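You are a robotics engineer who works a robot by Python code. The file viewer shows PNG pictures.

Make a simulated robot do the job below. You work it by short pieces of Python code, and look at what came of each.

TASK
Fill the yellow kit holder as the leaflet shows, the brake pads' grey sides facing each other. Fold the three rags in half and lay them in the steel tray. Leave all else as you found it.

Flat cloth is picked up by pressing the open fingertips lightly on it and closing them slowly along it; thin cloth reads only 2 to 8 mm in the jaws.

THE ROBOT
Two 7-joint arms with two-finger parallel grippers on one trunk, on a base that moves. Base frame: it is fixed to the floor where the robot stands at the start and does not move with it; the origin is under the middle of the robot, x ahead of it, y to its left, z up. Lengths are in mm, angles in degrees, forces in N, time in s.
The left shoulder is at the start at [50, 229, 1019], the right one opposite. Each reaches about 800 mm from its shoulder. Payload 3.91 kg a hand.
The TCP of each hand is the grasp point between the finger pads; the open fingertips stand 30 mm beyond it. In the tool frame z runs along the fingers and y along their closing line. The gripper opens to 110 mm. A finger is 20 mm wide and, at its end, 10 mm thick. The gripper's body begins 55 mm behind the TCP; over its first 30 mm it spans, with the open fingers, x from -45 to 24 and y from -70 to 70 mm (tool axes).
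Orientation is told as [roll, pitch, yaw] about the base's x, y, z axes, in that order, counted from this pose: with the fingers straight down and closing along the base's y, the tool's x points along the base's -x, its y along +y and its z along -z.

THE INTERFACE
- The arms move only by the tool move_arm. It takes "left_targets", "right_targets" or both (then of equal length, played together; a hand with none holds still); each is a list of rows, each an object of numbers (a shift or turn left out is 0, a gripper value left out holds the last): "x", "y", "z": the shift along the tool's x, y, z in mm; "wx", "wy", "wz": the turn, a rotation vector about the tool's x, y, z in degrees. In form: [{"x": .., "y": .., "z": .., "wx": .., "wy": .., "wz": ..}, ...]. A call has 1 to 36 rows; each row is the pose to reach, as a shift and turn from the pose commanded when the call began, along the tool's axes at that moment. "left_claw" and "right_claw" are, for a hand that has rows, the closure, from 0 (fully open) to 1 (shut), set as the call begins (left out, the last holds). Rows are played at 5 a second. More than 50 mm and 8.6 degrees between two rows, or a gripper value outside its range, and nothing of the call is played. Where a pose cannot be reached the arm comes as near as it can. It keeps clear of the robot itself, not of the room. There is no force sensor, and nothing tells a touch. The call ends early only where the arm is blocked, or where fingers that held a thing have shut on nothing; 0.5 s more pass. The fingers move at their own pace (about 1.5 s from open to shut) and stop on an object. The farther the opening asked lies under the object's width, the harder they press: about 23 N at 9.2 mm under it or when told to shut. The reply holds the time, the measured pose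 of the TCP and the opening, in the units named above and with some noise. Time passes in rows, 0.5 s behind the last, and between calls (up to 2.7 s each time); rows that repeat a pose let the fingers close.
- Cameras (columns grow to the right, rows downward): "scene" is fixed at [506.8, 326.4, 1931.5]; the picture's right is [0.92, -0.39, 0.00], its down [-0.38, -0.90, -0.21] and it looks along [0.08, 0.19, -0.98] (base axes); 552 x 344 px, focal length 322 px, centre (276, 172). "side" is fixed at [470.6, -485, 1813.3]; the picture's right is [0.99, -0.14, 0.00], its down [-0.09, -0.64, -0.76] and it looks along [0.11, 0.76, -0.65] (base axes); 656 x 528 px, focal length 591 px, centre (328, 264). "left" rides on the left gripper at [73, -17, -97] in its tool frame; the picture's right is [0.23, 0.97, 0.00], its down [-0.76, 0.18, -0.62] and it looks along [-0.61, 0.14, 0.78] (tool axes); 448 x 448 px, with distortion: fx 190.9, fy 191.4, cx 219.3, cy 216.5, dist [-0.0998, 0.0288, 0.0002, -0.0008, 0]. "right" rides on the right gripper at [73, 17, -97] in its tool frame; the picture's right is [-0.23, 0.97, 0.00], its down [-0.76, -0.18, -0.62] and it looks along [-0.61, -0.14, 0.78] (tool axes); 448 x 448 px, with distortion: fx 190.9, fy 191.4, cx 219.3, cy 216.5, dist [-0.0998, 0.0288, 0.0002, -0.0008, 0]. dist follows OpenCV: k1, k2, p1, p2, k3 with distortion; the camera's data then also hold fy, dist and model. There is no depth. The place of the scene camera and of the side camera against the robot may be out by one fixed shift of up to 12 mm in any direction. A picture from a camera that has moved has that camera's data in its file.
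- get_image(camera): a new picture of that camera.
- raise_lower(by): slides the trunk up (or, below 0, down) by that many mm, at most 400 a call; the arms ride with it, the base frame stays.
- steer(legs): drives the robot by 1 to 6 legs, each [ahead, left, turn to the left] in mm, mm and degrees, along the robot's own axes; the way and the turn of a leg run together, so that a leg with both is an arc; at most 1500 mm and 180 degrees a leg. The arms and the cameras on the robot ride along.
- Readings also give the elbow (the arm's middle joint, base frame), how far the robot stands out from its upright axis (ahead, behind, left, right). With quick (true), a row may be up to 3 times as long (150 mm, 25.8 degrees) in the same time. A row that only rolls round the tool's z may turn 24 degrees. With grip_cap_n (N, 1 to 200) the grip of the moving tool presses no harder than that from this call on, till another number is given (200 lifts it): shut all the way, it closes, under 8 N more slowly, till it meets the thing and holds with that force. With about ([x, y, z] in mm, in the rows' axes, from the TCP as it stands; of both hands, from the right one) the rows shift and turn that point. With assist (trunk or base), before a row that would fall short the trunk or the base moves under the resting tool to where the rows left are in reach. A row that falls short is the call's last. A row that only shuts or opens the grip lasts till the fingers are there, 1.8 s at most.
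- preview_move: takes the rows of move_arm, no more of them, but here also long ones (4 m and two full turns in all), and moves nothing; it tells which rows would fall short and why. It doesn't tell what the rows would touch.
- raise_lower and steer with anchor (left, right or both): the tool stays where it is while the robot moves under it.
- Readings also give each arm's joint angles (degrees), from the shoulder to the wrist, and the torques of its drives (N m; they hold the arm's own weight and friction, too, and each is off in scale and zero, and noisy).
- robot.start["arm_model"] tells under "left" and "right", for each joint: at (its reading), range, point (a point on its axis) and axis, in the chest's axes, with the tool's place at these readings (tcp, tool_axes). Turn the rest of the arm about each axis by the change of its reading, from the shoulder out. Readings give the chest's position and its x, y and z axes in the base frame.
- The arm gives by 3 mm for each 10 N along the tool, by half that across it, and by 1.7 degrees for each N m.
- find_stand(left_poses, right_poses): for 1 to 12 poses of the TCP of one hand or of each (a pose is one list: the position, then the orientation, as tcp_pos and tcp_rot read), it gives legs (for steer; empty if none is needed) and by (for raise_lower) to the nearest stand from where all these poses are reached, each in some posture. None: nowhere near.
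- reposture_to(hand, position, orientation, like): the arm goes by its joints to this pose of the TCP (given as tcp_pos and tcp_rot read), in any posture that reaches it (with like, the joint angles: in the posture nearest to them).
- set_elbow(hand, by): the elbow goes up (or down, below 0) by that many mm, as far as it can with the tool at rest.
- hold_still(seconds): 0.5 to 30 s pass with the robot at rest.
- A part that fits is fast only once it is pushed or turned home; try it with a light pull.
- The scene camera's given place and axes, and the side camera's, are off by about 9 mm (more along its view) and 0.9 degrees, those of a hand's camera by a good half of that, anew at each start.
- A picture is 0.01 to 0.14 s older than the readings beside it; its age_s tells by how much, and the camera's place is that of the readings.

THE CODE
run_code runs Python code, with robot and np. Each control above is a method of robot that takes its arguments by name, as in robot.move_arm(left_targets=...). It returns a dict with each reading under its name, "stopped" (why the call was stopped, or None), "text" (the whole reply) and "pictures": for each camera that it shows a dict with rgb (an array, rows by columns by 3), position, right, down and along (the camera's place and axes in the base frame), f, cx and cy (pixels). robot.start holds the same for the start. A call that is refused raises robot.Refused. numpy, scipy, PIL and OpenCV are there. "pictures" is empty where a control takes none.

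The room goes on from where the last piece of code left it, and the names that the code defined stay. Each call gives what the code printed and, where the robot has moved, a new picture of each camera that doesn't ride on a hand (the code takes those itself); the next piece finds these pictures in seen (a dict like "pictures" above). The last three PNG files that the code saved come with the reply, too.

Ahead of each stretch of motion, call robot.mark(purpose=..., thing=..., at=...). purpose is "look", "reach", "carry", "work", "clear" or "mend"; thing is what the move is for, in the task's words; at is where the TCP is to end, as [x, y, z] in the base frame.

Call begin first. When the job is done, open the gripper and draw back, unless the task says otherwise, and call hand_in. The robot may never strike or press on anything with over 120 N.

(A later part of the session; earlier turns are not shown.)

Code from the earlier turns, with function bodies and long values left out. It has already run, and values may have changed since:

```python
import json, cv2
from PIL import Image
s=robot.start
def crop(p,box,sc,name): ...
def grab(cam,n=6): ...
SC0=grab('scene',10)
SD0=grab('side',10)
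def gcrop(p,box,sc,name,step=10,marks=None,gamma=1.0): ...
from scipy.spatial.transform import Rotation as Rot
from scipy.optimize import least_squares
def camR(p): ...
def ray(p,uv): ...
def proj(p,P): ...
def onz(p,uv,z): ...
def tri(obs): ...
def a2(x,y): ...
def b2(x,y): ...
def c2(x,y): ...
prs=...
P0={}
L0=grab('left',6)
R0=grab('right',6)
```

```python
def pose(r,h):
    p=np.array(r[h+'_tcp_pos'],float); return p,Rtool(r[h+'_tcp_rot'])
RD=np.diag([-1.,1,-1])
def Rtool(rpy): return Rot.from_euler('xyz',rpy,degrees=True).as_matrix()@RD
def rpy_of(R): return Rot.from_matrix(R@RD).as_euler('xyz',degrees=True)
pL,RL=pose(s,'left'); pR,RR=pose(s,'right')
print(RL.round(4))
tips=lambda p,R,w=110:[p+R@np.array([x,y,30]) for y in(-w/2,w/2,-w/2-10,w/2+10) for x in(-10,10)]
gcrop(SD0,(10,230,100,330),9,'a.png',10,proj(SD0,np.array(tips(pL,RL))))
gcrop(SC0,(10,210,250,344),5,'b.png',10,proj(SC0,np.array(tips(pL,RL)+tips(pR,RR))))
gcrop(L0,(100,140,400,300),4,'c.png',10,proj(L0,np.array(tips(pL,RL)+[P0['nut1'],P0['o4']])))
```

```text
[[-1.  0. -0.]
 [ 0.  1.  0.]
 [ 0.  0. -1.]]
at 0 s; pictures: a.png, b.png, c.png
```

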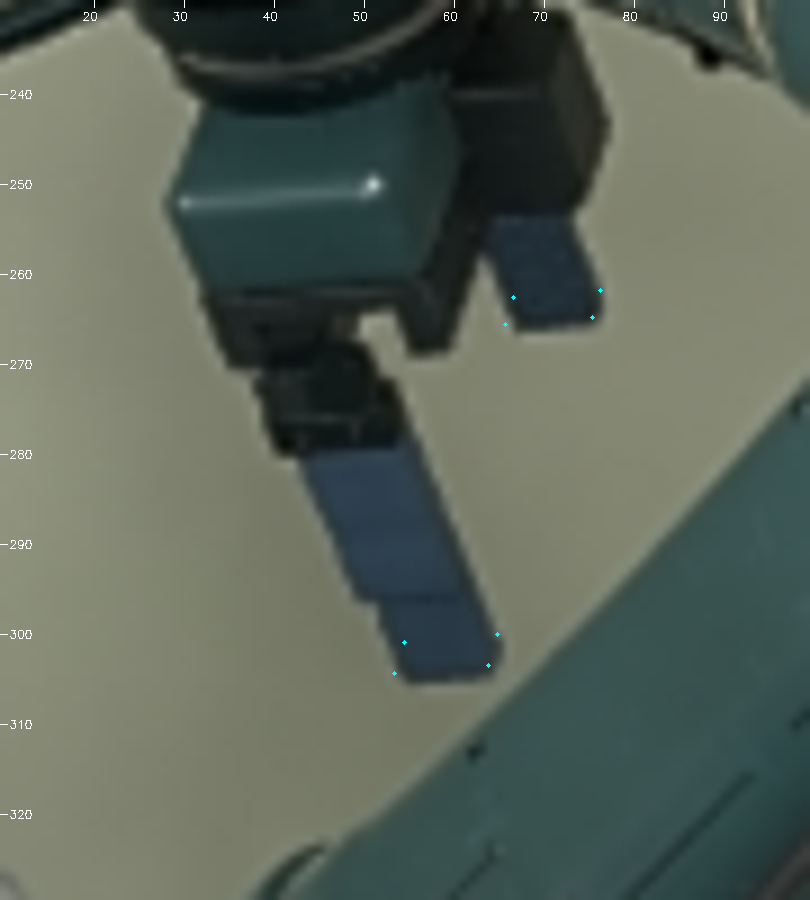

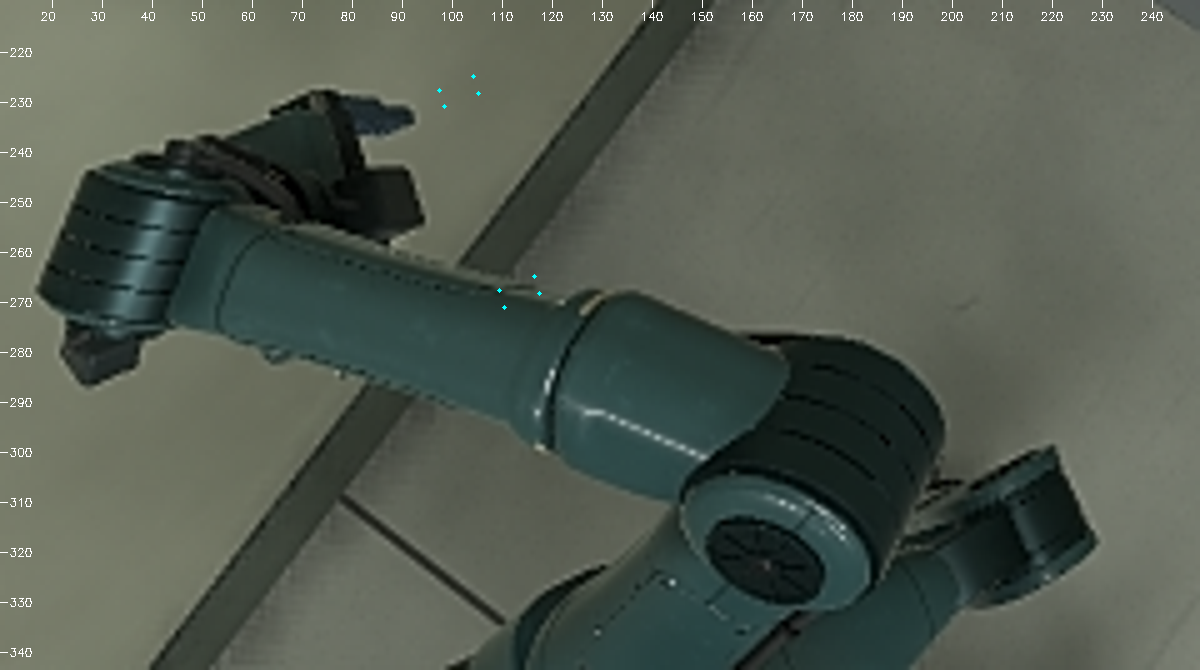

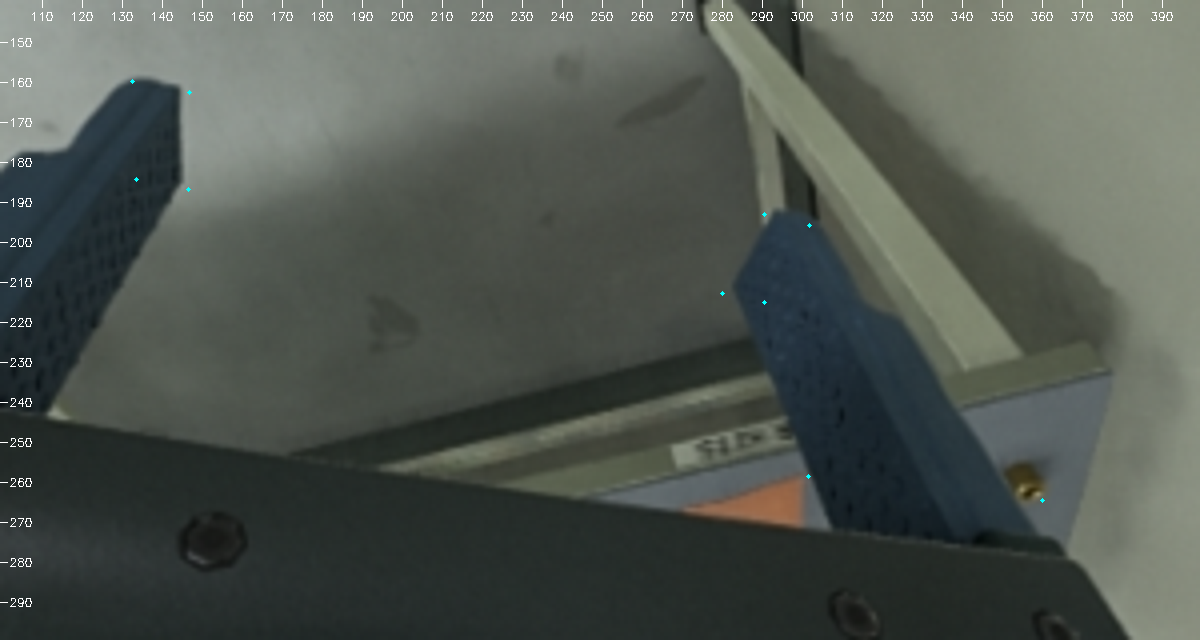

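```python
def adj(p,d):
    q=dict(p); R=Rot.from_rotvec(np.radians(d[3:6])).as_matrix()@camR(p)
    q['position']=np.array(p['position'])+d[:3]; q['right'],q['down'],q['along']=R.T; return q
def a3(x,y): return (220+x/3.6-.5,120+y/3.6-.5)
def b3(x,y): return (330+x/3.6-.5,250+y/3.6-.5)
prs.pop('tabBL',None)
prs.update({'g2':(a3(719,398),b3(765,579)),'g3':(a3(573,638),b3(445,859)),'g4':(a3(333,467),b3(98,532)),'b3':(a3(294,447),b3(48,489)),
 'leafBR':(a3(821,213),b3(963,386)),'trayBL':(a3(853,320),b3(997,500)),'trayFL':(a3(681,637),b3(636,865))})
extra=[('nut1',L0,(356.8,262.5)),('o4',L0,(299.8,258)),('b4',R0,(950/2.4-.5,513/2.4-.5))]
flat=['o1','o2','o3','o4','b1','b2','b3','b4','g1','g2','g3','g4']
names=list(prs); X0=np.array([tri([(SC0,prs[k][0]),(SD0,prs[k][1])])[0] for k in names])
def res(x):
    sc=adj(SC0,x[:6]); sd=adj(SD0,x[6:12]); z=x[12]; X=dict(zip(names,x[13:].reshape(-1,3)))
    r=[x[:3]/9,x[3:6]/.7,x[6:9]/9,x[9:12]/.7]
    for k in names:
        w=1.5 if k.startswith(('tray','peg','pin2')) else .5
        r+=[(proj(sc,X[k])-prs[k][0])/w,(proj(sd,X[k])-prs[k][1])/w]
    for k in flat: r.append([(X[k][2]-z)/1])
    for k,p,uv in extra: r.append((proj(p,X[k])-uv)/2)
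    r.append((proj(sd,pL+RL@[0,-63,30])-(59.2,304.5))/2); r.append((proj(sd,pL+RL@[0,55,30])-(71.2,265.6))/2)
    r.append((proj(sc,pL+RL@[0,60,30])-(89.8,232.5))/2)
    return np.concatenate(r)
sol=least_squares(res,np.r_[np.zeros(12),825,X0.ravel()]); x=sol.x
print(x[:13].round(2),sol.cost); print(sol.fun[-12:])
dSC,dSD=x[:6].copy(),x[6:12].copy(); SC=adj(SC0,dSC); SD=adj(SD0,dSD); ZT=x[12]
P=dict(zip(names,x[13:].reshape(-1,3)))
d=P['scrFL']+P['scrBL']-P['scrFR']-P['scrBR']; TH=np.degrees(np.arctan2(d[1],d[0]))-90; print('TH',TH)
RT=Rot.from_euler('z',TH,degrees=True).as_matrix()
T=lambda p:np.asarray(p,float)@RT   # base -> table axes (ahead,left,up)
B=lambda p:np.asarray(p,float)@RT.T
for k in names: print(k,P[k],T(P[k]))
for k,uv in {'tabFL':a2(39,519),'edge':a3(770,800),'edge2':a3(0,275),'tabL':a2(460,0),'back':a2(1020,285),'tabBR':a3(1194,222),'right':a3(925,750)}.items(): print(k,T(onz(SC,uv,ZT)))
for k,uv in {'tBL':a3(853,320),'tBR':a3(1064,450),'tFR':a3(903,785),'tFL':a3(681,637)}.items(): print(k,T(onz(SC,uv,P['trayBL'][2])))
print('leafTR',T(onz(SC0,(335+1125/6,30+523/6),P['leafTL'][2])))
for k,uv in {'p1a':b2(230,255),'p1b':b2(332,259),'p2a':b2(397,230),'p2b':b2(382,228)}.items(): print(k,T(onz(SD,uv,ZT)))
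for k,uv in {'p1a':a2(233,412),'p1b':a2(332,392),'p2a':a2(345,257),'p2b':a2(385,352)}.items(): print(k,T(onz(SC,uv,ZT+28)))
```

```text
[  72.9  -65.2   86.    -0.3   -2.5   -5.    20.  -186.7  131.2   -1.9    0.7   -4.8  720.4] 1554.7560359451336
[-12.6  -1.1  -9.8  -1.2  24.4 -23.1  -8.1  -9.4 -10.9  -6.3 -12.2   3.7]
TH 27.971692580125904
scrFL [899.5 606.9 724. ] [1079.   114.1  724. ]
scrBL [1039.4  684.3  717.1] [1239.   116.9  717.1]
scrBR [1253.4  278.   726.4] [1237.4 -342.4  726.4]
scrFR [1114.6  205.1  729.8] [1080.6 -341.6  729.8]
o1 [686.  908.7 720. ] [1032.1  480.8  720. ]
o2 [826.1 640.5 720. ] [1030.   178.3  720. ]
o3 [548.6 504.5 720.7] [721.1 188.3 720.7]
o4 [407.9 778.2 719.8] [725.2 495.9 719.8]
b1 [852.9 600.7 720. ] [1035.   130.5  720. ]
b2 [994.9 329.  720.2] [1033.  -176.   720.2]
b4 [585.6 449.  721. ] [727.7 121.9 721. ]
g1 [1020.7  287.1  720.2] [1036.1 -225.2  720.2]
holeF [1033.4  426.8  738.7] [1112.8 -107.7  738.7]
holeB [1113.4  470.4  733.8] [1204.  -106.8  733.8]
pis1top [822.4 814.9 751.2] [1108.5  333.9  751.2]
pis2top [ 953.1 1077.9  730.9] [1347.3  504.9  730.9]
pin1top [1215.4  865.9  747.4] [1479.5  194.6  747.4]
pin2top [1229.6  667.6  755.8] [1399.1   12.9  755.8]
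boot1 [882.5 689.3 736.5] [1102.7  194.9  736.5]
boot2 [861.4 980.6 724.9] [1220.7  462.   724.9]
nut1 [384.5 954.9 731. ] [787.4 663.  731. ]
nut2 [ 856.8 1066.8  718. ] [1257.   540.3  718. ]
leafBL [1152.   580.8  710.8] [1289.9  -27.3  710.8]
leafTL [1313.9  673.8 1017.9] [1476.5  -21.1 1017.9]
pegLF [1084.9  334.   758.4] [1114.8 -213.9  758.4]
pegLB [1163.5  375.1  756. ] [1203.5 -214.5  756. ]
pegSF [1121.5  264.5  739.9] [1114.6 -292.4  739.9]
pegSB [1200.7  306.2  738.4] [1204.1 -292.7  738.4]
g2 [1166.4   14.2  721. ] [1036.8 -534.5  721. ]
g3 [ 884.3 -122.7  721. ] [ 723.5 -523.1  721. ]
g4 [741.8 152.6 720.6] [ 726.7 -213.2  720.6]
b3 [716.  193.4 721. ] [ 723.1 -165.   721. ]
leafBR [1387.   133.1  722.1] [1287.4 -533.1  722.1]
trayBL [1330.9   18.5  754.9] [1184.  -607.9  754.9]
trayFL [ 978.4 -167.4  759.1] [ 785.6 -606.7  759.1]
tabFL [698.8 702.5 720.4]
edge [ 697.8 -778.3  720.4]
edge2 [694.6 210.2 720.4]
tabL [1468.   717.   720.4]
back [1533.1   -9.9  720.4]
tabBR [1536.9 -913.6  720.4]
right [ 833.1 -895.9  720.4]
tBL [1185.  -608.5  754.9]
tBR [1189.9 -869.5  754.9]
tFR [ 785.  -868.5  754.9]
tFL [ 783.  -606.5  754.9]
leafTR [1347.9 -299.9 1017.9]
p1a [894.2 590.3 720.4]
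p1b [971.1 513.9 720.4]
p2a [1053.2  508.8  720.4]
p2b [1043.3  522.2  720.4]
p1a [902.7 598.5 748.4]
p1b [979.9 528.  748.4]
p2a [1114.2  611.7  748.4]
p2b [1048.8  510.   748.4]
at 0 s; pictures: none, as the robot has not moved
```

```python
extra[2]=('b3',)+extra[2][1:]
sol=least_squares(res,np.r_[np.zeros(12),825,X0.ravel()]); x=sol.x
print(x[:13].round(2),sol.cost); print(sol.fun[-12:])
dSC,dSD=x[:6].copy(),x[6:12].copy(); SC=adj(SC0,dSC); SD=adj(SD0,dSD); ZT=x[12]
P=dict(zip(names,x[13:].reshape(-1,3)))
d=P['scrFL']+P['scrBL']-P['scrFR']-P['scrBR']; TH=np.degrees(np.arctan2(d[1],d[0]))-90; print('TH',TH)
RT=Rot.from_euler('z',TH,degrees=True).as_matrix()
for k in names: print(k,P[k],T(P[k]))
for k,uv in {'tabFL':a2(39,519),'edge':a3(770,800),'edge2':a3(0,275),'tabL':a2(460,0),'back':a2(1020,285),'tabBR':a3(1194,222),'right':a3(925,750)}.items(): print(k,T(onz(SC,uv,ZT)))
for k,uv in {'tBL':a3(853,320),'tBR':a3(1064,450),'tFR':a3(903,785),'tFL':a3(681,637)}.items(): print(k,T(onz(SC,uv,P['trayBL'][2])))
print('leafTR',T(onz(SC,(335+1125/6,30+523/6),P['leafTL'][2])))
for k,uv in {'p1a':b2(230,255),'p1b':b2(332,259),'p2a':b2(397,230),'p2b':b2(382,228)}.items(): print(k,T(onz(SD,uv,ZT)))
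for k,uv in {'p1a':a2(233,412),'p1b':a2(332,392),'p2a':a2(345,257),'p2b':a2(385,352)}.items(): print(k,T(onz(SC,uv,ZT+28)))
```

```text
[  9.6   3.1 -15.8   0.2  -0.8  -0.4   0.5   7.8  -1.8  -0.1   0.3   0.1 817. ] 8.451262703029043
[ 0.4  0.3  0.5  0.1 -0.8  1.   0.9 -0.3  0.7 -0.1  0.2  0.7]
TH 32.65039711033744
scrFL [727.3 647.5 827. ] [961.7 152.8 827. ]
scrBL [837.  718.7 826.9] [1092.5  153.6  826.9]
scrBR [1043.   396.2  825.9] [1092.  -229.1  825.9]
scrFR [933.7 326.4 825.5] [ 962.2 -229.   825.5]
o1 [528.8 896.1 817.1] [928.7 469.2 817.1]
o2 [664.9 675.9 817. ] [924.5 210.4 817. ]
o3 [441.5 540.4 817. ] [663.3 216.8 817. ]
o4 [304.3 761.8 816.9] [667.3 477.3 816.9]
b1 [690.1 643.8 816.9] [928.4 169.7 816.9]
b2 [826.5 423.  816.9] [924.1 -89.8 816.9]
b4 [466.3 507.8 817. ] [666.6 175.9 817. ]
g1 [850.7 389.3 816.9] [ 926.3 -131.2  816.9]
holeF [851.1 505.8 836.7] [989.4 -33.3 836.7]
holeB [913.9 546.7 835.3] [1064.4  -32.8  835.3]
pis1top [648.9 815.8 853.6] [986.5 336.8 853.6]
pis2top [ 737.1 1034.2  850.9] [1178.6  473.1  850.9]
pin1top [966.9 873.8 862.9] [1285.5  214.1  862.9]
pin2top [994.2 714.6 862. ] [1222.7   65.2  862. ]
boot1 [707.4 714.8 839.3] [981.3 220.2 839.3]
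boot2 [669.  952.8 839.1] [1077.3  441.4  839.1]
nut1 [274.  903.3 835.9] [718.  612.7 835.9]
nut2 [ 658.8 1022.5  836.6] [1106.4  505.5  836.6]
leafBL [937.  639.8 820.8] [1134.1   33.2  820.8]
leafTL [1065.2  722.2 1079.4] [1286.6   33.4 1079.4]
pegLF [900.5 431.6 851.3] [ 991.  -122.4  851.3]
pegLB [962.3 470.7 851.5] [1064.2 -122.9  851.5]
pegSF [935.4 376.3 835.1] [ 990.6 -187.8  835.1]
pegSB [997.7 416.1 835.8] [1064.6 -187.9  835.8]
g2 [988.7 169.9 817.3] [ 924.1 -390.4  817.3]
g3 [763.5  34.4 816.9] [ 661.4 -383.   816.9]
g4 [627.3 255.4 816.6] [ 665.9 -123.4  816.6]
b3 [602.9 288.2 817.1] [663.1 -82.6 817.1]
leafBR [1163.6  285.1  819.8] [1133.5 -387.8  819.8]
trayBL [1126.   185.7  843.5] [1048.2 -451.2  843.5]
trayFL [845.8   4.5 843.9] [ 714.5 -452.5  843.9]
tabFL [645.  660.8 817. ]
edge [ 641.6 -593.6  817. ]
edge2 [640.5 236.8 817. ]
tabL [1295.9  664.3  817. ]
back [1340.3   48.1  817. ]
tabBR [1331.5 -696.4  817. ]
right [ 754.  -689.1  817. ]
tBL [1048.4 -451.3  843.5]
tBR [1050.1 -665.8  843.5]
tFR [ 714.9 -669.1  843.5]
tFL [ 714.  -452.3  843.5]
leafTR [1284.3 -389.9 1079.4]
p1a [814.2 566.1 817. ]
p1b [879.5 501.5 817. ]
p2a [950.2 499.1 817. ]
p2b [941.8 510.5 817. ]
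p1a [818.3 565.9 845. ]
p1b [883.1 504.6 845. ]
p2a [996.8 574.9 845. ]
p2b [941.  488.5 845. ]
at 0 s; pictures: none, as the robot has not moved
```

```python
print('knee',tri([(L0,(36,95)),(R0,(135,14))]))
def Rt(yaw,tilt=0,flip=False):
    # tool frame in TABLE axes: fingers lean by tilt towards heading yaw; flip: camera on the far (upper) side
    R=Rot.from_euler('z',yaw,degrees=True).as_matrix()@Rot.from_euler('y',-tilt,degrees=True).as_matrix()@RD
    if flip: R=R@np.diag([-1.,-1,1])
    return R
def PB(pT,R): return list(B(pT))+list(rpy_of(RT@R))
for nm,pT,R in [('pin1 v',(1285,214,865),Rt(0,0)),('pin1 30',(1285,214,865),Rt(0,30)),('pin1 30f',(1285,214,865),Rt(0,30,True)),('pin1 45f',(1285,214,865),Rt(0,45,True)),('far',(1400,0,900),Rt(0,0)),('far2',(1250,0,900),Rt(0,0))]:
    r=robot.find_stand(left_poses=[PB(pT,R)]); print(nm,r if not isinstance(r,dict) else r['text'])
```

```text
knee (array([ 169.4, -161.8,  354.6]), [12.4, 12.4])
pin1 v legs: None
by: None
pin1 30 legs: [[300.0, 450.0, 0.0], [0.0, 0.0, -60.0]]
by: -100.0
pin1 30f legs: [[300.0, 450.0, 0.0], [0.0, 0.0, -60.0]]
by: -100.0
pin1 45f legs: [[300.0, 375.0, 0.0], [0.0, 0.0, -30.0]]
by: -100.0
far legs: None
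by: None
far2 legs: [[450.0, 225.0, 0.0], [0.0, 0.0, -60.0]]
by: -100.0
at 0 s; pictures: scene, side
```

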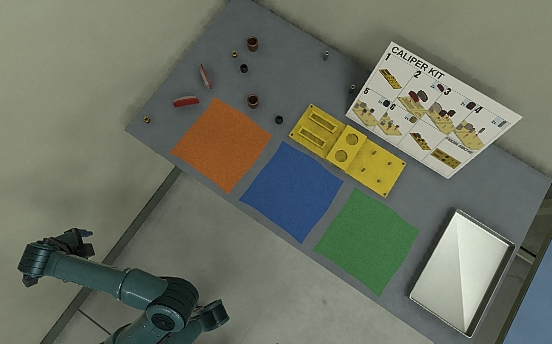

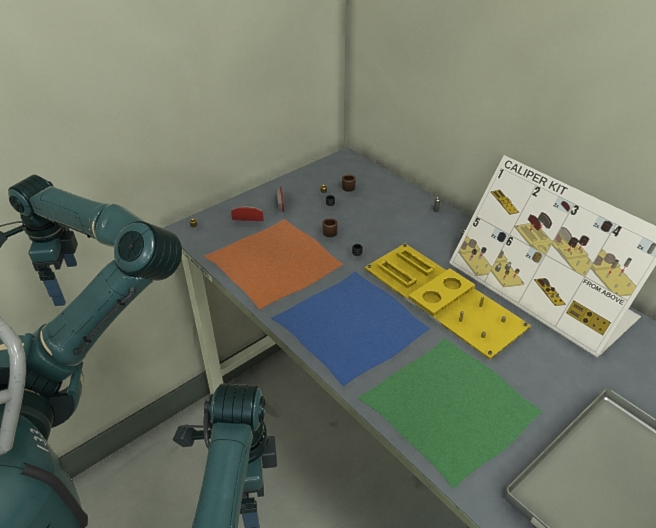

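```python
AM={h:{k:np.array(v,float) for k,v in s['arm_model'][h].items()} for h in('left','right')}
def fk(h,q,full=False):
    m=AM[h]; R=np.eye(3); t=np.zeros(3); pts=[];axs=[]
    for i in range(7):
        a=m['axis'][i]/np.linalg.norm(m['axis'][i]); p=m['point'][i]
        pts.append(R@p+t); axs.append(R@a)
        Ri=Rot.from_rotvec(a*np.radians(q[i]-m['at'][i])).as_matrix()
        t=R@(p-Ri@p)+t; R=R@Ri
    tcp=R@m['tcp']+t; Rr=R@m['tool_axes'].T
    return (tcp,Rr,np.array(pts),np.array(axs)) if full else (tcp,Rr)
for h in AM:
    for q in ([0,0,0,0,0,0,0],[0,0,0,90,0,0,0],[45,0,0,90,0,0,0]):
        t,R,pts,axs=fk(h,q,True); print(h,q,t,R.T.round(2).tolist(),pts[3],pts[5])
for pT in [(-1200,0,900),(-1500,0,900),(1150,0,900),(1200,0,900),(1230,0,900),(1280,0,900),(1310,0,900)]:
    r=robot.find_stand(left_poses=[PB(pT,Rt(0,0))]); 
    print(pT,r.get('legs'),r.get('by'), T(list(r['legs'][0][:2])+[0]) if r.get('legs') else None)
for a in (900,950,1000,1050,1100,1150,1200):
    r=robot.find_stand(left_poses=[PB((a,200,900),Rt(0,0))],right_poses=[PB((a,-200,900),Rt(0,0))])
    print(a,r.get('legs'),r.get('by'), T(list(r['legs'][0][:2])+[0]) if r.get('legs') else None)
```

```text
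left [0, 0, 0, 0, 0, 0, 0] [  50.  229. -800.] [[-1.0, 0.0, -0.0], [0.0, 1.0, 0.0], [0.0, 0.0, -1.0]] [  70.  229. -310.] [  50.1  229.1 -610. ]
left [0, 0, 0, 90, 0, 0, 0] [ 560.  229. -330.] [[0.0, 0.0, -1.0], [-0.0, 1.0, 0.0], [1.0, 0.0, 0.0]] [  70.  229. -310.] [ 370.  229. -330.]
left [45, 0, 0, 90, 0, 0, 0] [644.  229.  127.3] [[0.71, 0.0, -0.71], [-0.0, 1.0, 0.0], [0.71, 0.0, 0.71]] [ 283.4  229.  -205.1] [509.6 229.   -7. ]
right [0, 0, 0, 0, 0, 0, 0] [  50.1 -229.1 -800. ] [[-1.0, 0.0, -0.0], [0.0, 1.0, -0.0], [-0.0, -0.0, -1.0]] [  70. -229. -310.] [  50.  -229.1 -610. ]
right [0, 0, 0, 90, 0, 0, 0] [ 560.  -229.1 -330. ] [[0.0, 0.0, -1.0], [0.0, 1.0, 0.0], [1.0, -0.0, -0.0]] [  70. -229. -310.] [ 370.  -229.1 -330. ]
right [45, 0, 0, 90, 0, 0, 0] [ 643.9 -229.1  127.3] [[0.71, 0.0, -0.71], [0.0, 1.0, 0.0], [0.71, -0.0, 0.71]] [ 283.4 -229.  -205.1] [ 509.6 -229.1   -7.1]
(-1200, 0, 900) [[-675.0, -600.0, 0.0]] 100.0 [-892. -141.    0.]
(-1500, 0, 900) [[-675.0, -750.0, 0.0], [0.0, 0.0, 60.0]] 0.0 [-973.  -267.3    0. ]
(1150, 0, 900) [[450.0, 150.0, 0.0], [0.0, 0.0, -30.0]] -100.0 [ 459.8 -116.5    0. ]
(1200, 0, 900) [[450.0, 225.0, 0.0], [0.0, 0.0, -60.0]] -100.0 [500.3 -53.3   0. ]
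(1230, 0, 900) [[450.0, 225.0, 0.0], [0.0, 0.0, -60.0]] -100.0 [500.3 -53.3   0. ]
(1280, 0, 900) None None None
(1310, 0, 900) None None None
900 [[375.0, 225.0, 0.0], [0.0, 0.0, 15.0]] 0.0 [437.1 -12.9   0. ]
950 [[375.0, 225.0, 0.0], [0.0, 0.0, 30.0]] 0.0 [437.1 -12.9   0. ]
1000 [[375.0, 300.0, 0.0], [0.0, 0.0, 30.0]] 0.0 [477.6  50.3   0. ]
1050 [[450.0, 225.0, 0.0], [0.0, 0.0, 30.0]] 100.0 [500.3 -53.3   0. ]
1100 [[450.0, 225.0, 0.0], [0.0, 0.0, 30.0]] 100.0 [500.3 -53.3   0. ]
1150 None None None
1200 None None None
at 0 s; pictures: scene, side
```

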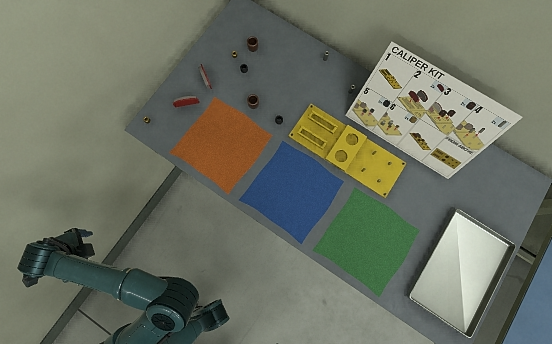

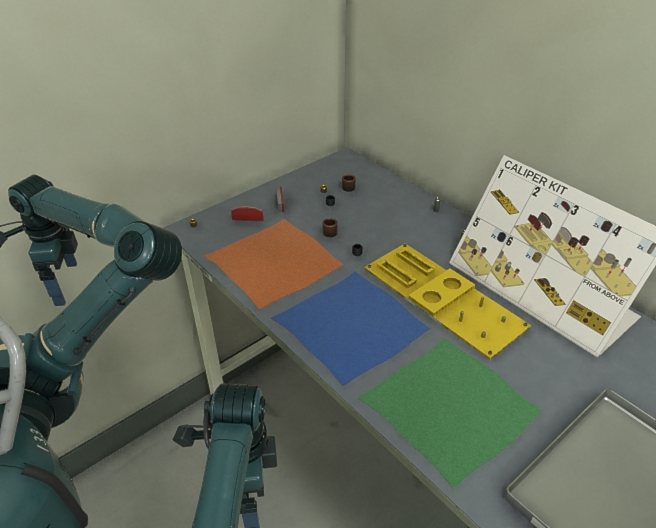

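```python
import time
def probe(xy,hd,by):
    Rz=Rot.from_euler('z',hd,degrees=True).as_matrix(); c=np.array([xy[0],xy[1],1019.6+by]); out={}
    for h in('left','right'):
        ps=[]
        for q in ([90,10,0,28,0,0,0],[0,80,0,28,0,0,0],[150,20,0,28,0,0,0],[-45,30,0,28,0,0,0],[-10,25,0,28,0,0,0]):
            t,R=fk(h,q); ps.append([float(v) for v in list(c+Rz@t)+list(rpy_of(Rz@R))])
        out[h+'_poses']=ps
    r=robot.find_stand(**out); return r.get('legs'),r.get('by')
t0=time.time()
for xy in [(375,300),(450,225),(375,375)]:
    for hd,by in [(0,100),(-15,100),(0,200),(30,200),(0,0)]:
        print(xy,T([*xy,0])[:2],hd,by,probe(xy,hd,by),round(time.time()-t0))
```

```text
(375, 300) [477.6  50.3] 0 100 (None, None) 0
(375, 300) [477.6  50.3] -15 100 (None, None) 0
(375, 300) [477.6  50.3] 0 200 (None, None) 0
(375, 300) [477.6  50.3] 30 200 (None, None) 0
(375, 300) [477.6  50.3] 0 0 (None, None) 1
(450, 225) [500.3 -53.3] 0 100 (None, None) 1
(450, 225) [500.3 -53.3] -15 100 (None, None) 1
(450, 225) [500.3 -53.3] 0 200 (None, None) 1
(450, 225) [500.3 -53.3] 30 200 (None, None) 1
(450, 225) [500.3 -53.3] 0 0 (None, None) 1
(375, 375) [518.1 113.4] 0 100 (None, None) 1
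(375, 375) [518.1 113.4] -15 100 (None, None) 1
(375, 375) [518.1 113.4] 0 200 (None, None) 2
(375, 375) [518.1 113.4] 30 200 (None, None) 2
(375, 375) [518.1 113.4] 0 0 (None, None) 2
at 0 s; pictures: scene, side
```

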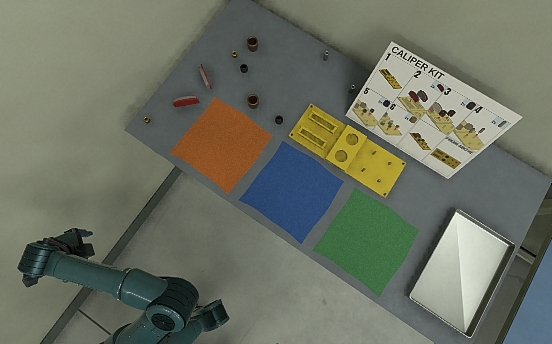

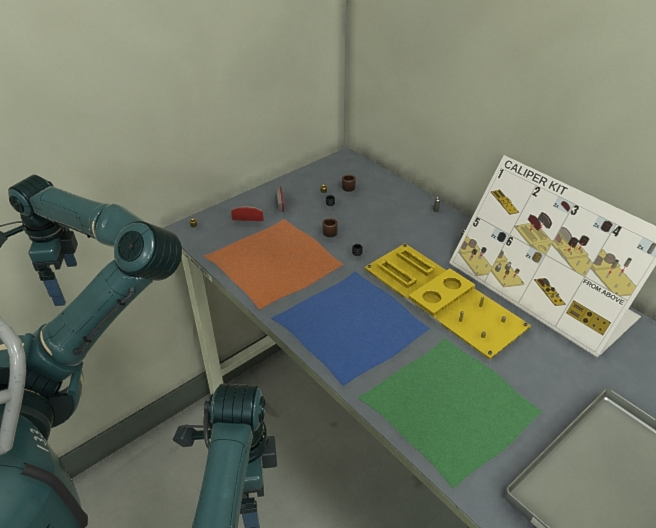

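```python
def probe(xy,hd,by,e=45):
    Rz=Rot.from_euler('z',hd,degrees=True).as_matrix(); c=np.array([xy[0],xy[1],1019.6+by]); out={}
    for h in('left','right'):
        ps=[]
        for q in ([70,10,0,e,0,10,0],[0,80,0,e,0,10,0],[145,15,0,e,0,10,0],[-45,30,0,e,0,10,0]):
            t,R=fk(h,q); ps.append([float(v) for v in list(c+Rz@t)+list(rpy_of(Rz@R))])
        out[h+'_poses']=ps
    r=robot.find_stand(**out); return r.get('legs'),r.get('by')
for e in(35,45,55,65): print(e,probe((75,0),0,100,e),probe((0,75),30,200,e))
for xy in [(375,300),(450,225),(375,375)]:
    for hd,by in [(0,100),(-15,100),(0,200),(30,200),(0,0)]:
        print(xy,T([*xy,0])[:2],hd,by,probe(xy,hd,by,55))
```

```text
35 (None, None) (None, None)
45 ([[75.0, 0.0, 0.0]], 100.0) ([[0.0, 75.0, 0.0], [0.0, 0.0, 30.0]], 200.0)
55 ([[75.0, 0.0, 0.0]], 100.0) ([[0.0, 75.0, 0.0], [0.0, 0.0, 30.0]], 200.0)
65 ([[150.0, 0.0, 0.0]], 100.0) ([[75.0, 75.0, 0.0], [0.0, 0.0, 30.0]], 200.0)
(375, 300) [477.6  50.3] 0 100 (None, None)
(375, 300) [477.6  50.3] -15 100 (None, None)
(375, 300) [477.6  50.3] 0 200 (None, None)
(375, 300) [477.6  50.3] 30 200 ([[375.0, 300.0, 0.0], [0.0, 0.0, 30.0]], 200.0)
(375, 300) [477.6  50.3] 0 0 (None, None)
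(450, 225) [500.3 -53.3] 0 100 (None, None)
(450, 225) [500.3 -53.3] -15 100 (None, None)
(450, 225) [500.3 -53.3] 0 200 (None, None)
(450, 225) [500.3 -53.3] 30 200 ([[450.0, 225.0, 0.0], [0.0, 0.0, 30.0]], 200.0)
(450, 225) [500.3 -53.3] 0 0 (None, None)
(375, 375) [518.1 113.4] 0 100 (None, None)
(375, 375) [518.1 113.4] -15 100 (None, None)
(375, 375) [518.1 113.4] 0 200 (None, None)
(375, 375) [518.1 113.4] 30 200 (None, None)
(375, 375) [518.1 113.4] 0 0 (None, None)
at 0 s; pictures: scene, side
```

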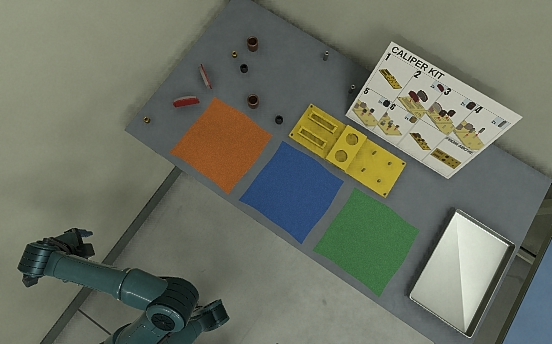

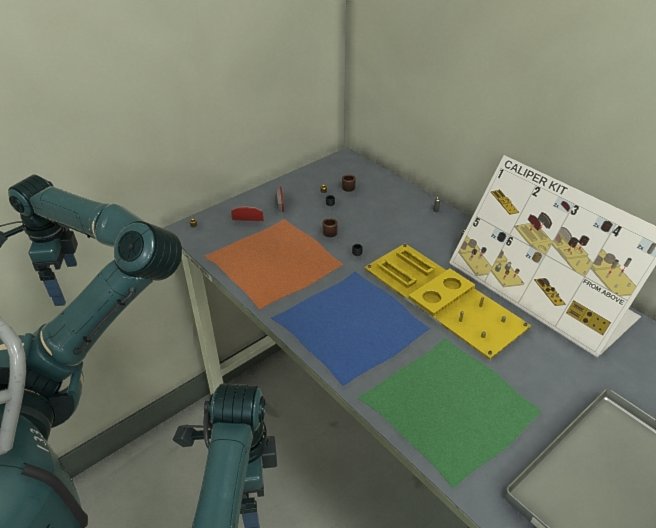

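```python
cands=sorted([(T([x,y,0])[0],x,y) for x in range(225,601,75) for y in range(0,451,75) if -170<T([x,y,0])[1]<170 and 370<T([x,y,0])[0]<530])
print([round(c[0]) for c in cands])
for by in(0,100,200):
  for hd in(30,15,0,-15,-30,-60):
    o=[]
    for a,x,y in cands:
        lg,b=probe((x,y),hd,by,48)
        ok=lg is not None and len(lg) and lg[0][:2]==[x,y] and b==by and (lg[1][2] if len(lg)>1 else 0)==hd
        o.append('ok' if ok else '--')
    print(by,hd,o)
```

```text
[374, 397, 414, 437, 455, 460, 478, 500, 518, 523]
0 30 ['ok', 'ok', 'ok', 'ok', 'ok', 'ok', 'ok', 'ok', '--', '--']
0 15 ['ok', 'ok', 'ok', 'ok', 'ok', 'ok', 'ok', '--', '--', '--']
0 0 ['ok', 'ok', 'ok', 'ok', '--', '--', '--', '--', '--', '--']
0 -15 ['ok', 'ok', 'ok', 'ok', '--', '--', '--', '--', '--', '--']
0 -30 ['ok', 'ok', 'ok', '--', '--', '--', '--', '--', '--', '--']
0 -60 ['ok', 'ok', 'ok', 'ok', 'ok', '--', '--', '--', '--', '--']
100 30 ['ok', 'ok', 'ok', 'ok', 'ok', 'ok', 'ok', 'ok', '--', '--']
100 15 ['ok', 'ok', 'ok', 'ok', 'ok', 'ok', 'ok', '--', '--', '--']
100 0 ['ok', 'ok', 'ok', 'ok', '--', '--', '--', '--', '--', '--']
100 -15 ['ok', 'ok', 'ok', 'ok', '--', '--', '--', '--', '--', '--']
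100 -30 ['ok', 'ok', 'ok', '--', '--', '--', '--', '--', '--', '--']
100 -60 ['ok', 'ok', 'ok', 'ok', 'ok', '--', '--', '--', '--', '--']
200 30 ['ok', 'ok', 'ok', 'ok', 'ok', 'ok', 'ok', 'ok', '--', '--']
200 15 ['ok', 'ok', 'ok', 'ok', 'ok', 'ok', 'ok', '--', '--', '--']
200 0 ['ok', 'ok', 'ok', 'ok', '--', '--', '--', '--', '--', '--']
200 -15 ['ok', 'ok', 'ok', 'ok', '--', '--', '--', '--', '--', '--']
200 -30 ['ok', 'ok', 'ok', '--', '--', '--', '--', '--', '--', '--']
200 -60 ['ok', 'ok', 'ok', 'ok', 'ok', '--', '--', '--', '--', '--']
at 0 s; pictures: scene, side
```

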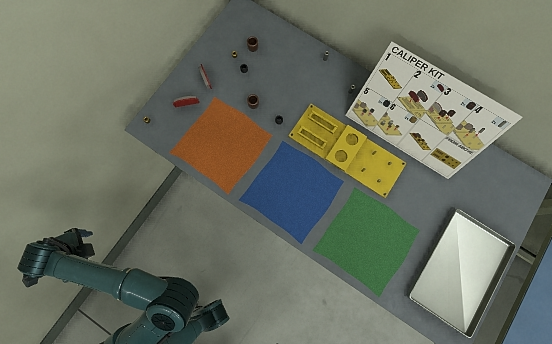

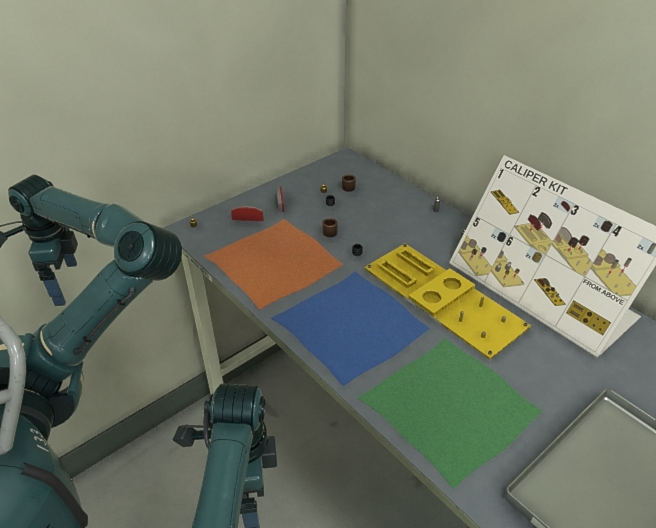

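```python
def boxpts(x,y,z): return np.array([[a,b,c] for a in x for b in y for c in z],float)
def drawbox(im,p,box,sc,pos,R,xyz,col):
    pts=pos+boxpts(*xyz)@R.T; uv=(proj(p,pts)-box[:2]+.5)*sc
    for i in range(8):
        for b in(1,2,4):
            if not i&b: cv2.line(im,tuple(uv[i].astype(int)),tuple(uv[i|b].astype(int)),col,1)
GB=[((-45,24),(-70,70),(-85,-55)),((-85,-30),(-30,30),(-110,-60)),((60,100),(-37,3),(-125,-85))]
def view(p,box,sc,pos,R,name,bx=GB,g=.6):
    gcrop(p,box,sc,name,20,gamma=g); im=np.array(Image.open(name))
    for b,c in zip(bx,[(255,0,0),(255,255,0),(0,255,255),(255,0,255)]): drawbox(im,p,np.array(box),sc,pos,R,b,c)
    Image.fromarray(im).save(name)
view(SD,(0,165,110,315),7,pL,RL,'a.png')
view(SC,(10,215,120,300),9,pL,RL,'b.png')
view(SD,(160,375,300,528),7,pR,RR,'c.png',[GB[0],GB[1],((60,100),(-3,37),(-125,-85))])
rs=[robot.get_image(camera='left') for _ in range(8)]
print(rs[0].keys()); print(np.std([r['pictures']['left']['position'] for r in rs],0).round(2).tolist(),np.std([r['pictures']['left']['along'] for r in rs],0).round(4).tolist())
print(rs[0]['text'])
```

```text
dict_keys(['stopped', 'text', 'taken', 'pictures'])
[0.0, 0.0, 0.0] [0.0, 0.0, 0.0]
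taken
at 0 s; pictures: a.png, b.png, c.png
```

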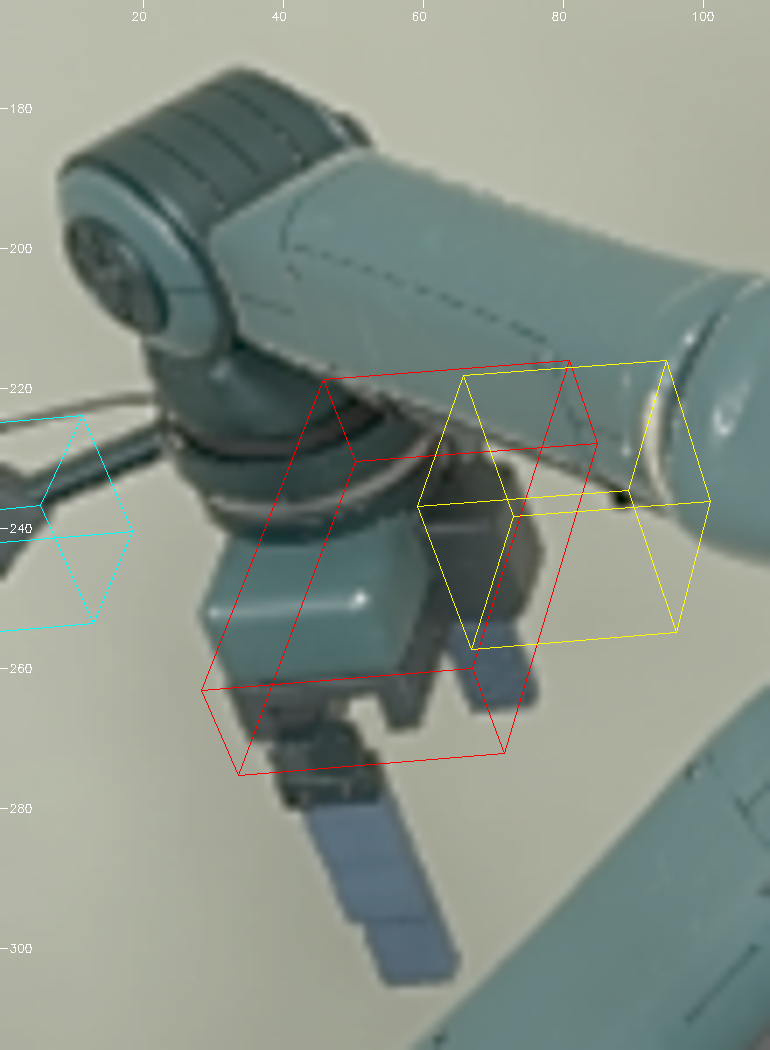

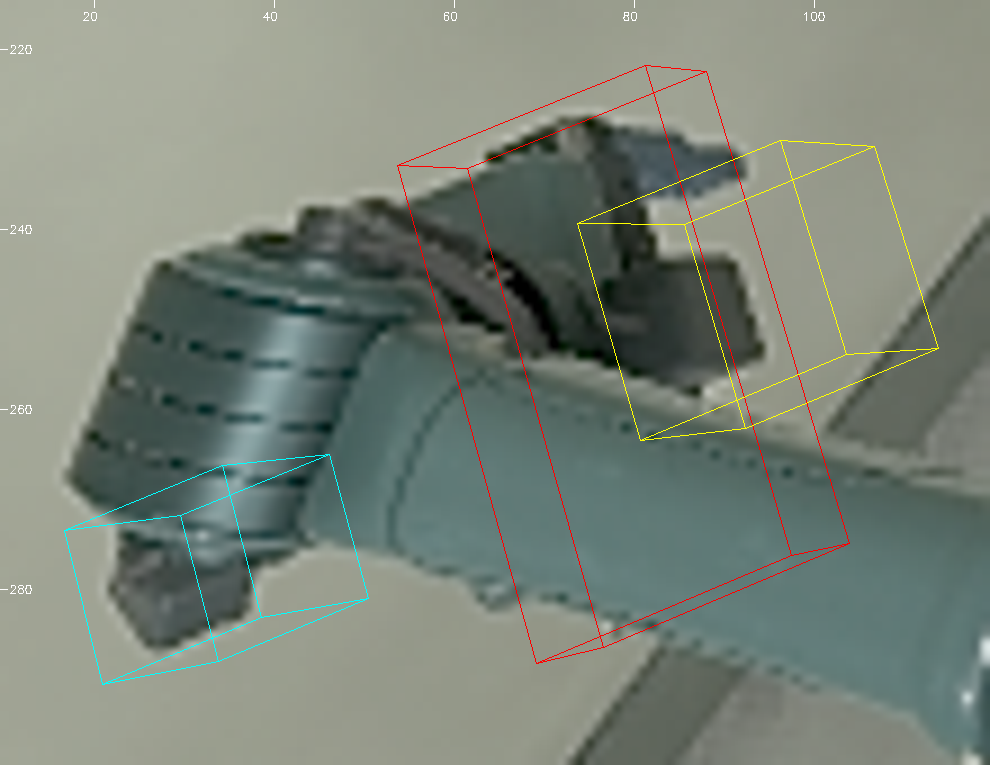

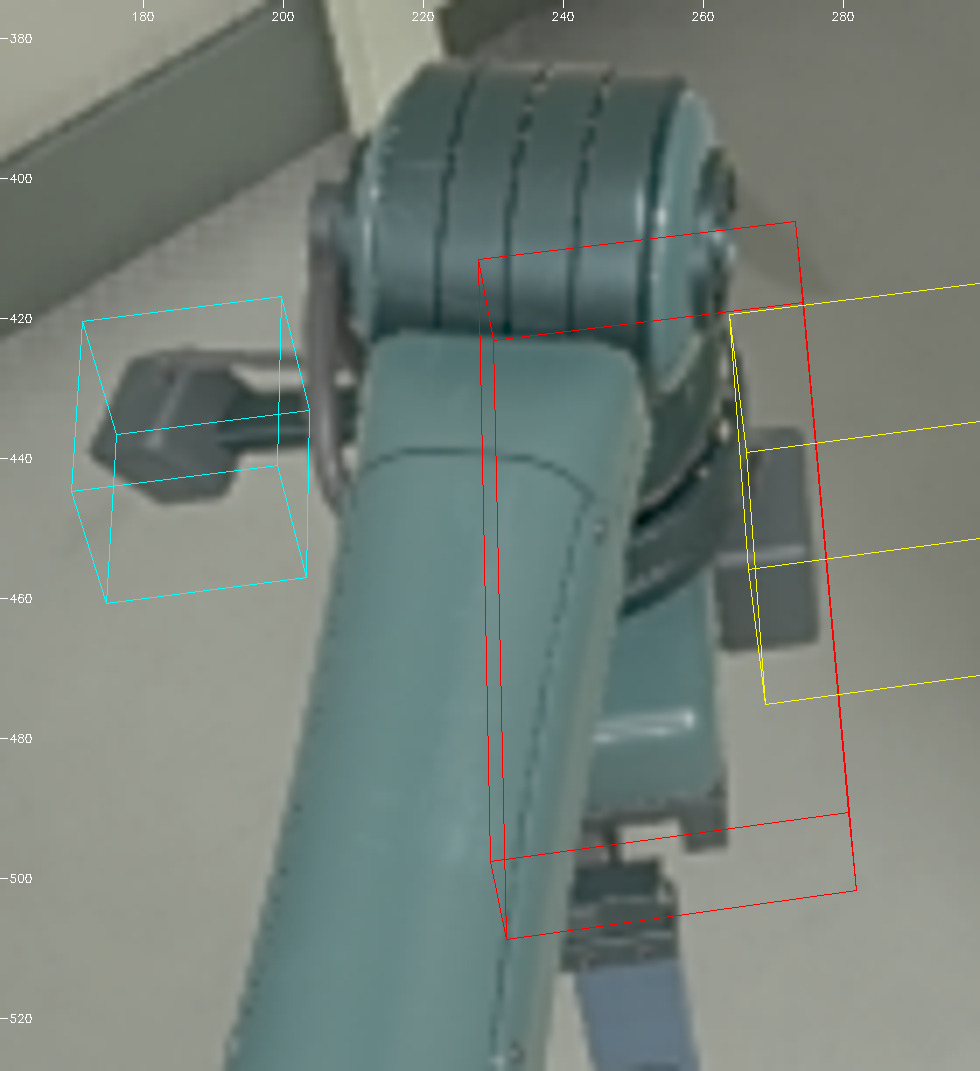

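```python
def ik(h,p,R,q0,elb=None,iters=60):
    # chest frame; damped least squares; optional preferred elbow position
    q=np.array(q0,float); lo,hi=AM[h]['range'].T
    for it in range(iters):
        t,Rr,pts,axs=fk(h,q,True)
        e=np.r_[p-t,200*Rot.from_matrix(R@Rr.T).as_rotvec()]
        J=np.r_[np.cross(axs,t-pts).T,200*axs.T]
        dq=J.T@np.linalg.solve(J@J.T+25*np.eye(6),e)
        if np.linalg.norm(e)<.05: break
        dq*=min(1,.3/np.abs(dq).max()); q=np.clip(q+np.degrees(dq),lo,hi)
    return q,np.linalg.norm(e)
def Rx(a): return Rot.from_euler('x',a,degrees=True).as_matrix()
def ik_all(h,p,R,sw):
    # closed form; sw = elbow swivel (0 down, 90 outwards, 180 up)
    sg=1 if h=='left' else -1
    S=np.array([50,229*sg,0.]); W=p-190*R[:,2]; d=W-S; D=np.linalg.norm(d)
    l1=np.hypot(310,20); l2=np.hypot(300,20)
    if D>l1+l2-1: return []
    n=d/D; dn=np.array([0,0,-1.])+n*n[2]; dn/=np.linalg.norm(dn); side=np.cross(n,dn)*sg
    a=(l1*l1-l2*l2+D*D)/(2*D); r=np.sqrt(max(l1*l1-a*a,0)); u=np.cos(np.radians(sw))*dn+np.sin(np.radians(sw))*side
    E=S+a*n+r*u
    q4=180-np.degrees(np.arccos((l1*l1+l2*l2-D*D)/(2*l1*l2)))-np.degrees(np.arctan(20/310)+np.arctan(20/300))*-1*SG4
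    _,_,pts,axs=fk(h,[0,0,0,q4,0,0,0],True)
    Ru=Rot.align_vectors([E-S,W-S],[pts[3]-S,pts[5]-S])[0].as_matrix()
    ax0=fk(h,np.zeros(7),True)[3]; sgn=np.round(ax0.sum(1)); nm=['XYZ'[int(np.argmax(np.abs(v)))] for v in ax0]
    out=[]; e=Rot.from_matrix(Ru).as_euler(''.join(nm[:3]),degrees=True)
    for e3 in (e,np.array([e[0]+180,180-e[1],e[2]+180])):
        q3=(e3*sgn[:3]+180)%360-180
        R4=fk(h,[*q3,q4,0,0,0])[1]; Rw=(R4@RD).T@(R@RD)
        w=Rot.from_matrix(Rw).as_euler(''.join(nm[4:]),degrees=True)
        for w3 in (w,np.array([w[0]+180,-w[1],w[2]+180])):
            q=np.r_[q3,q4,(w3*sgn[4:]+180)%360-180]; lo,hi=AM[h]['range'].T
            out.append((min((q-lo).min(),(hi-q).min()),q,E))
    return out
print(fk('left',np.zeros(7),True)[3].round(2))
for SG4 in(1,-1):
    t,R=fk('left',[40,30,20,60,30,50,10]); o=ik_all('left',t,R,60); print(SG4,[ (fk('left',q)[0]-t).round(1) for m,q,E in o][:1],o[0][1],o[0][2])
```

```text
[[ 0. -1.  0.]
 [ 1.  0.  0.]
 [-0.  0.  1.]
 [-0. -1. -0.]
 [-0. -0.  1.]
 [-0. -1. -0.]
 [-0. -0.  1.]]
1 [array([-0.,  0.,  0.])] [ 42.1  54.8 -27.2  60.  -96.6 -71.6 174. ] [ 188.2  476.9 -126.3]
-1 [array([ 13.3,  28.6, -15. ])] [  50.3   51.9  -33.8   45.   -99.6  -72.9 -176.3] [ 188.2  476.9 -126.3]
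at 0 s; pictures: none, as the robot has not moved
```

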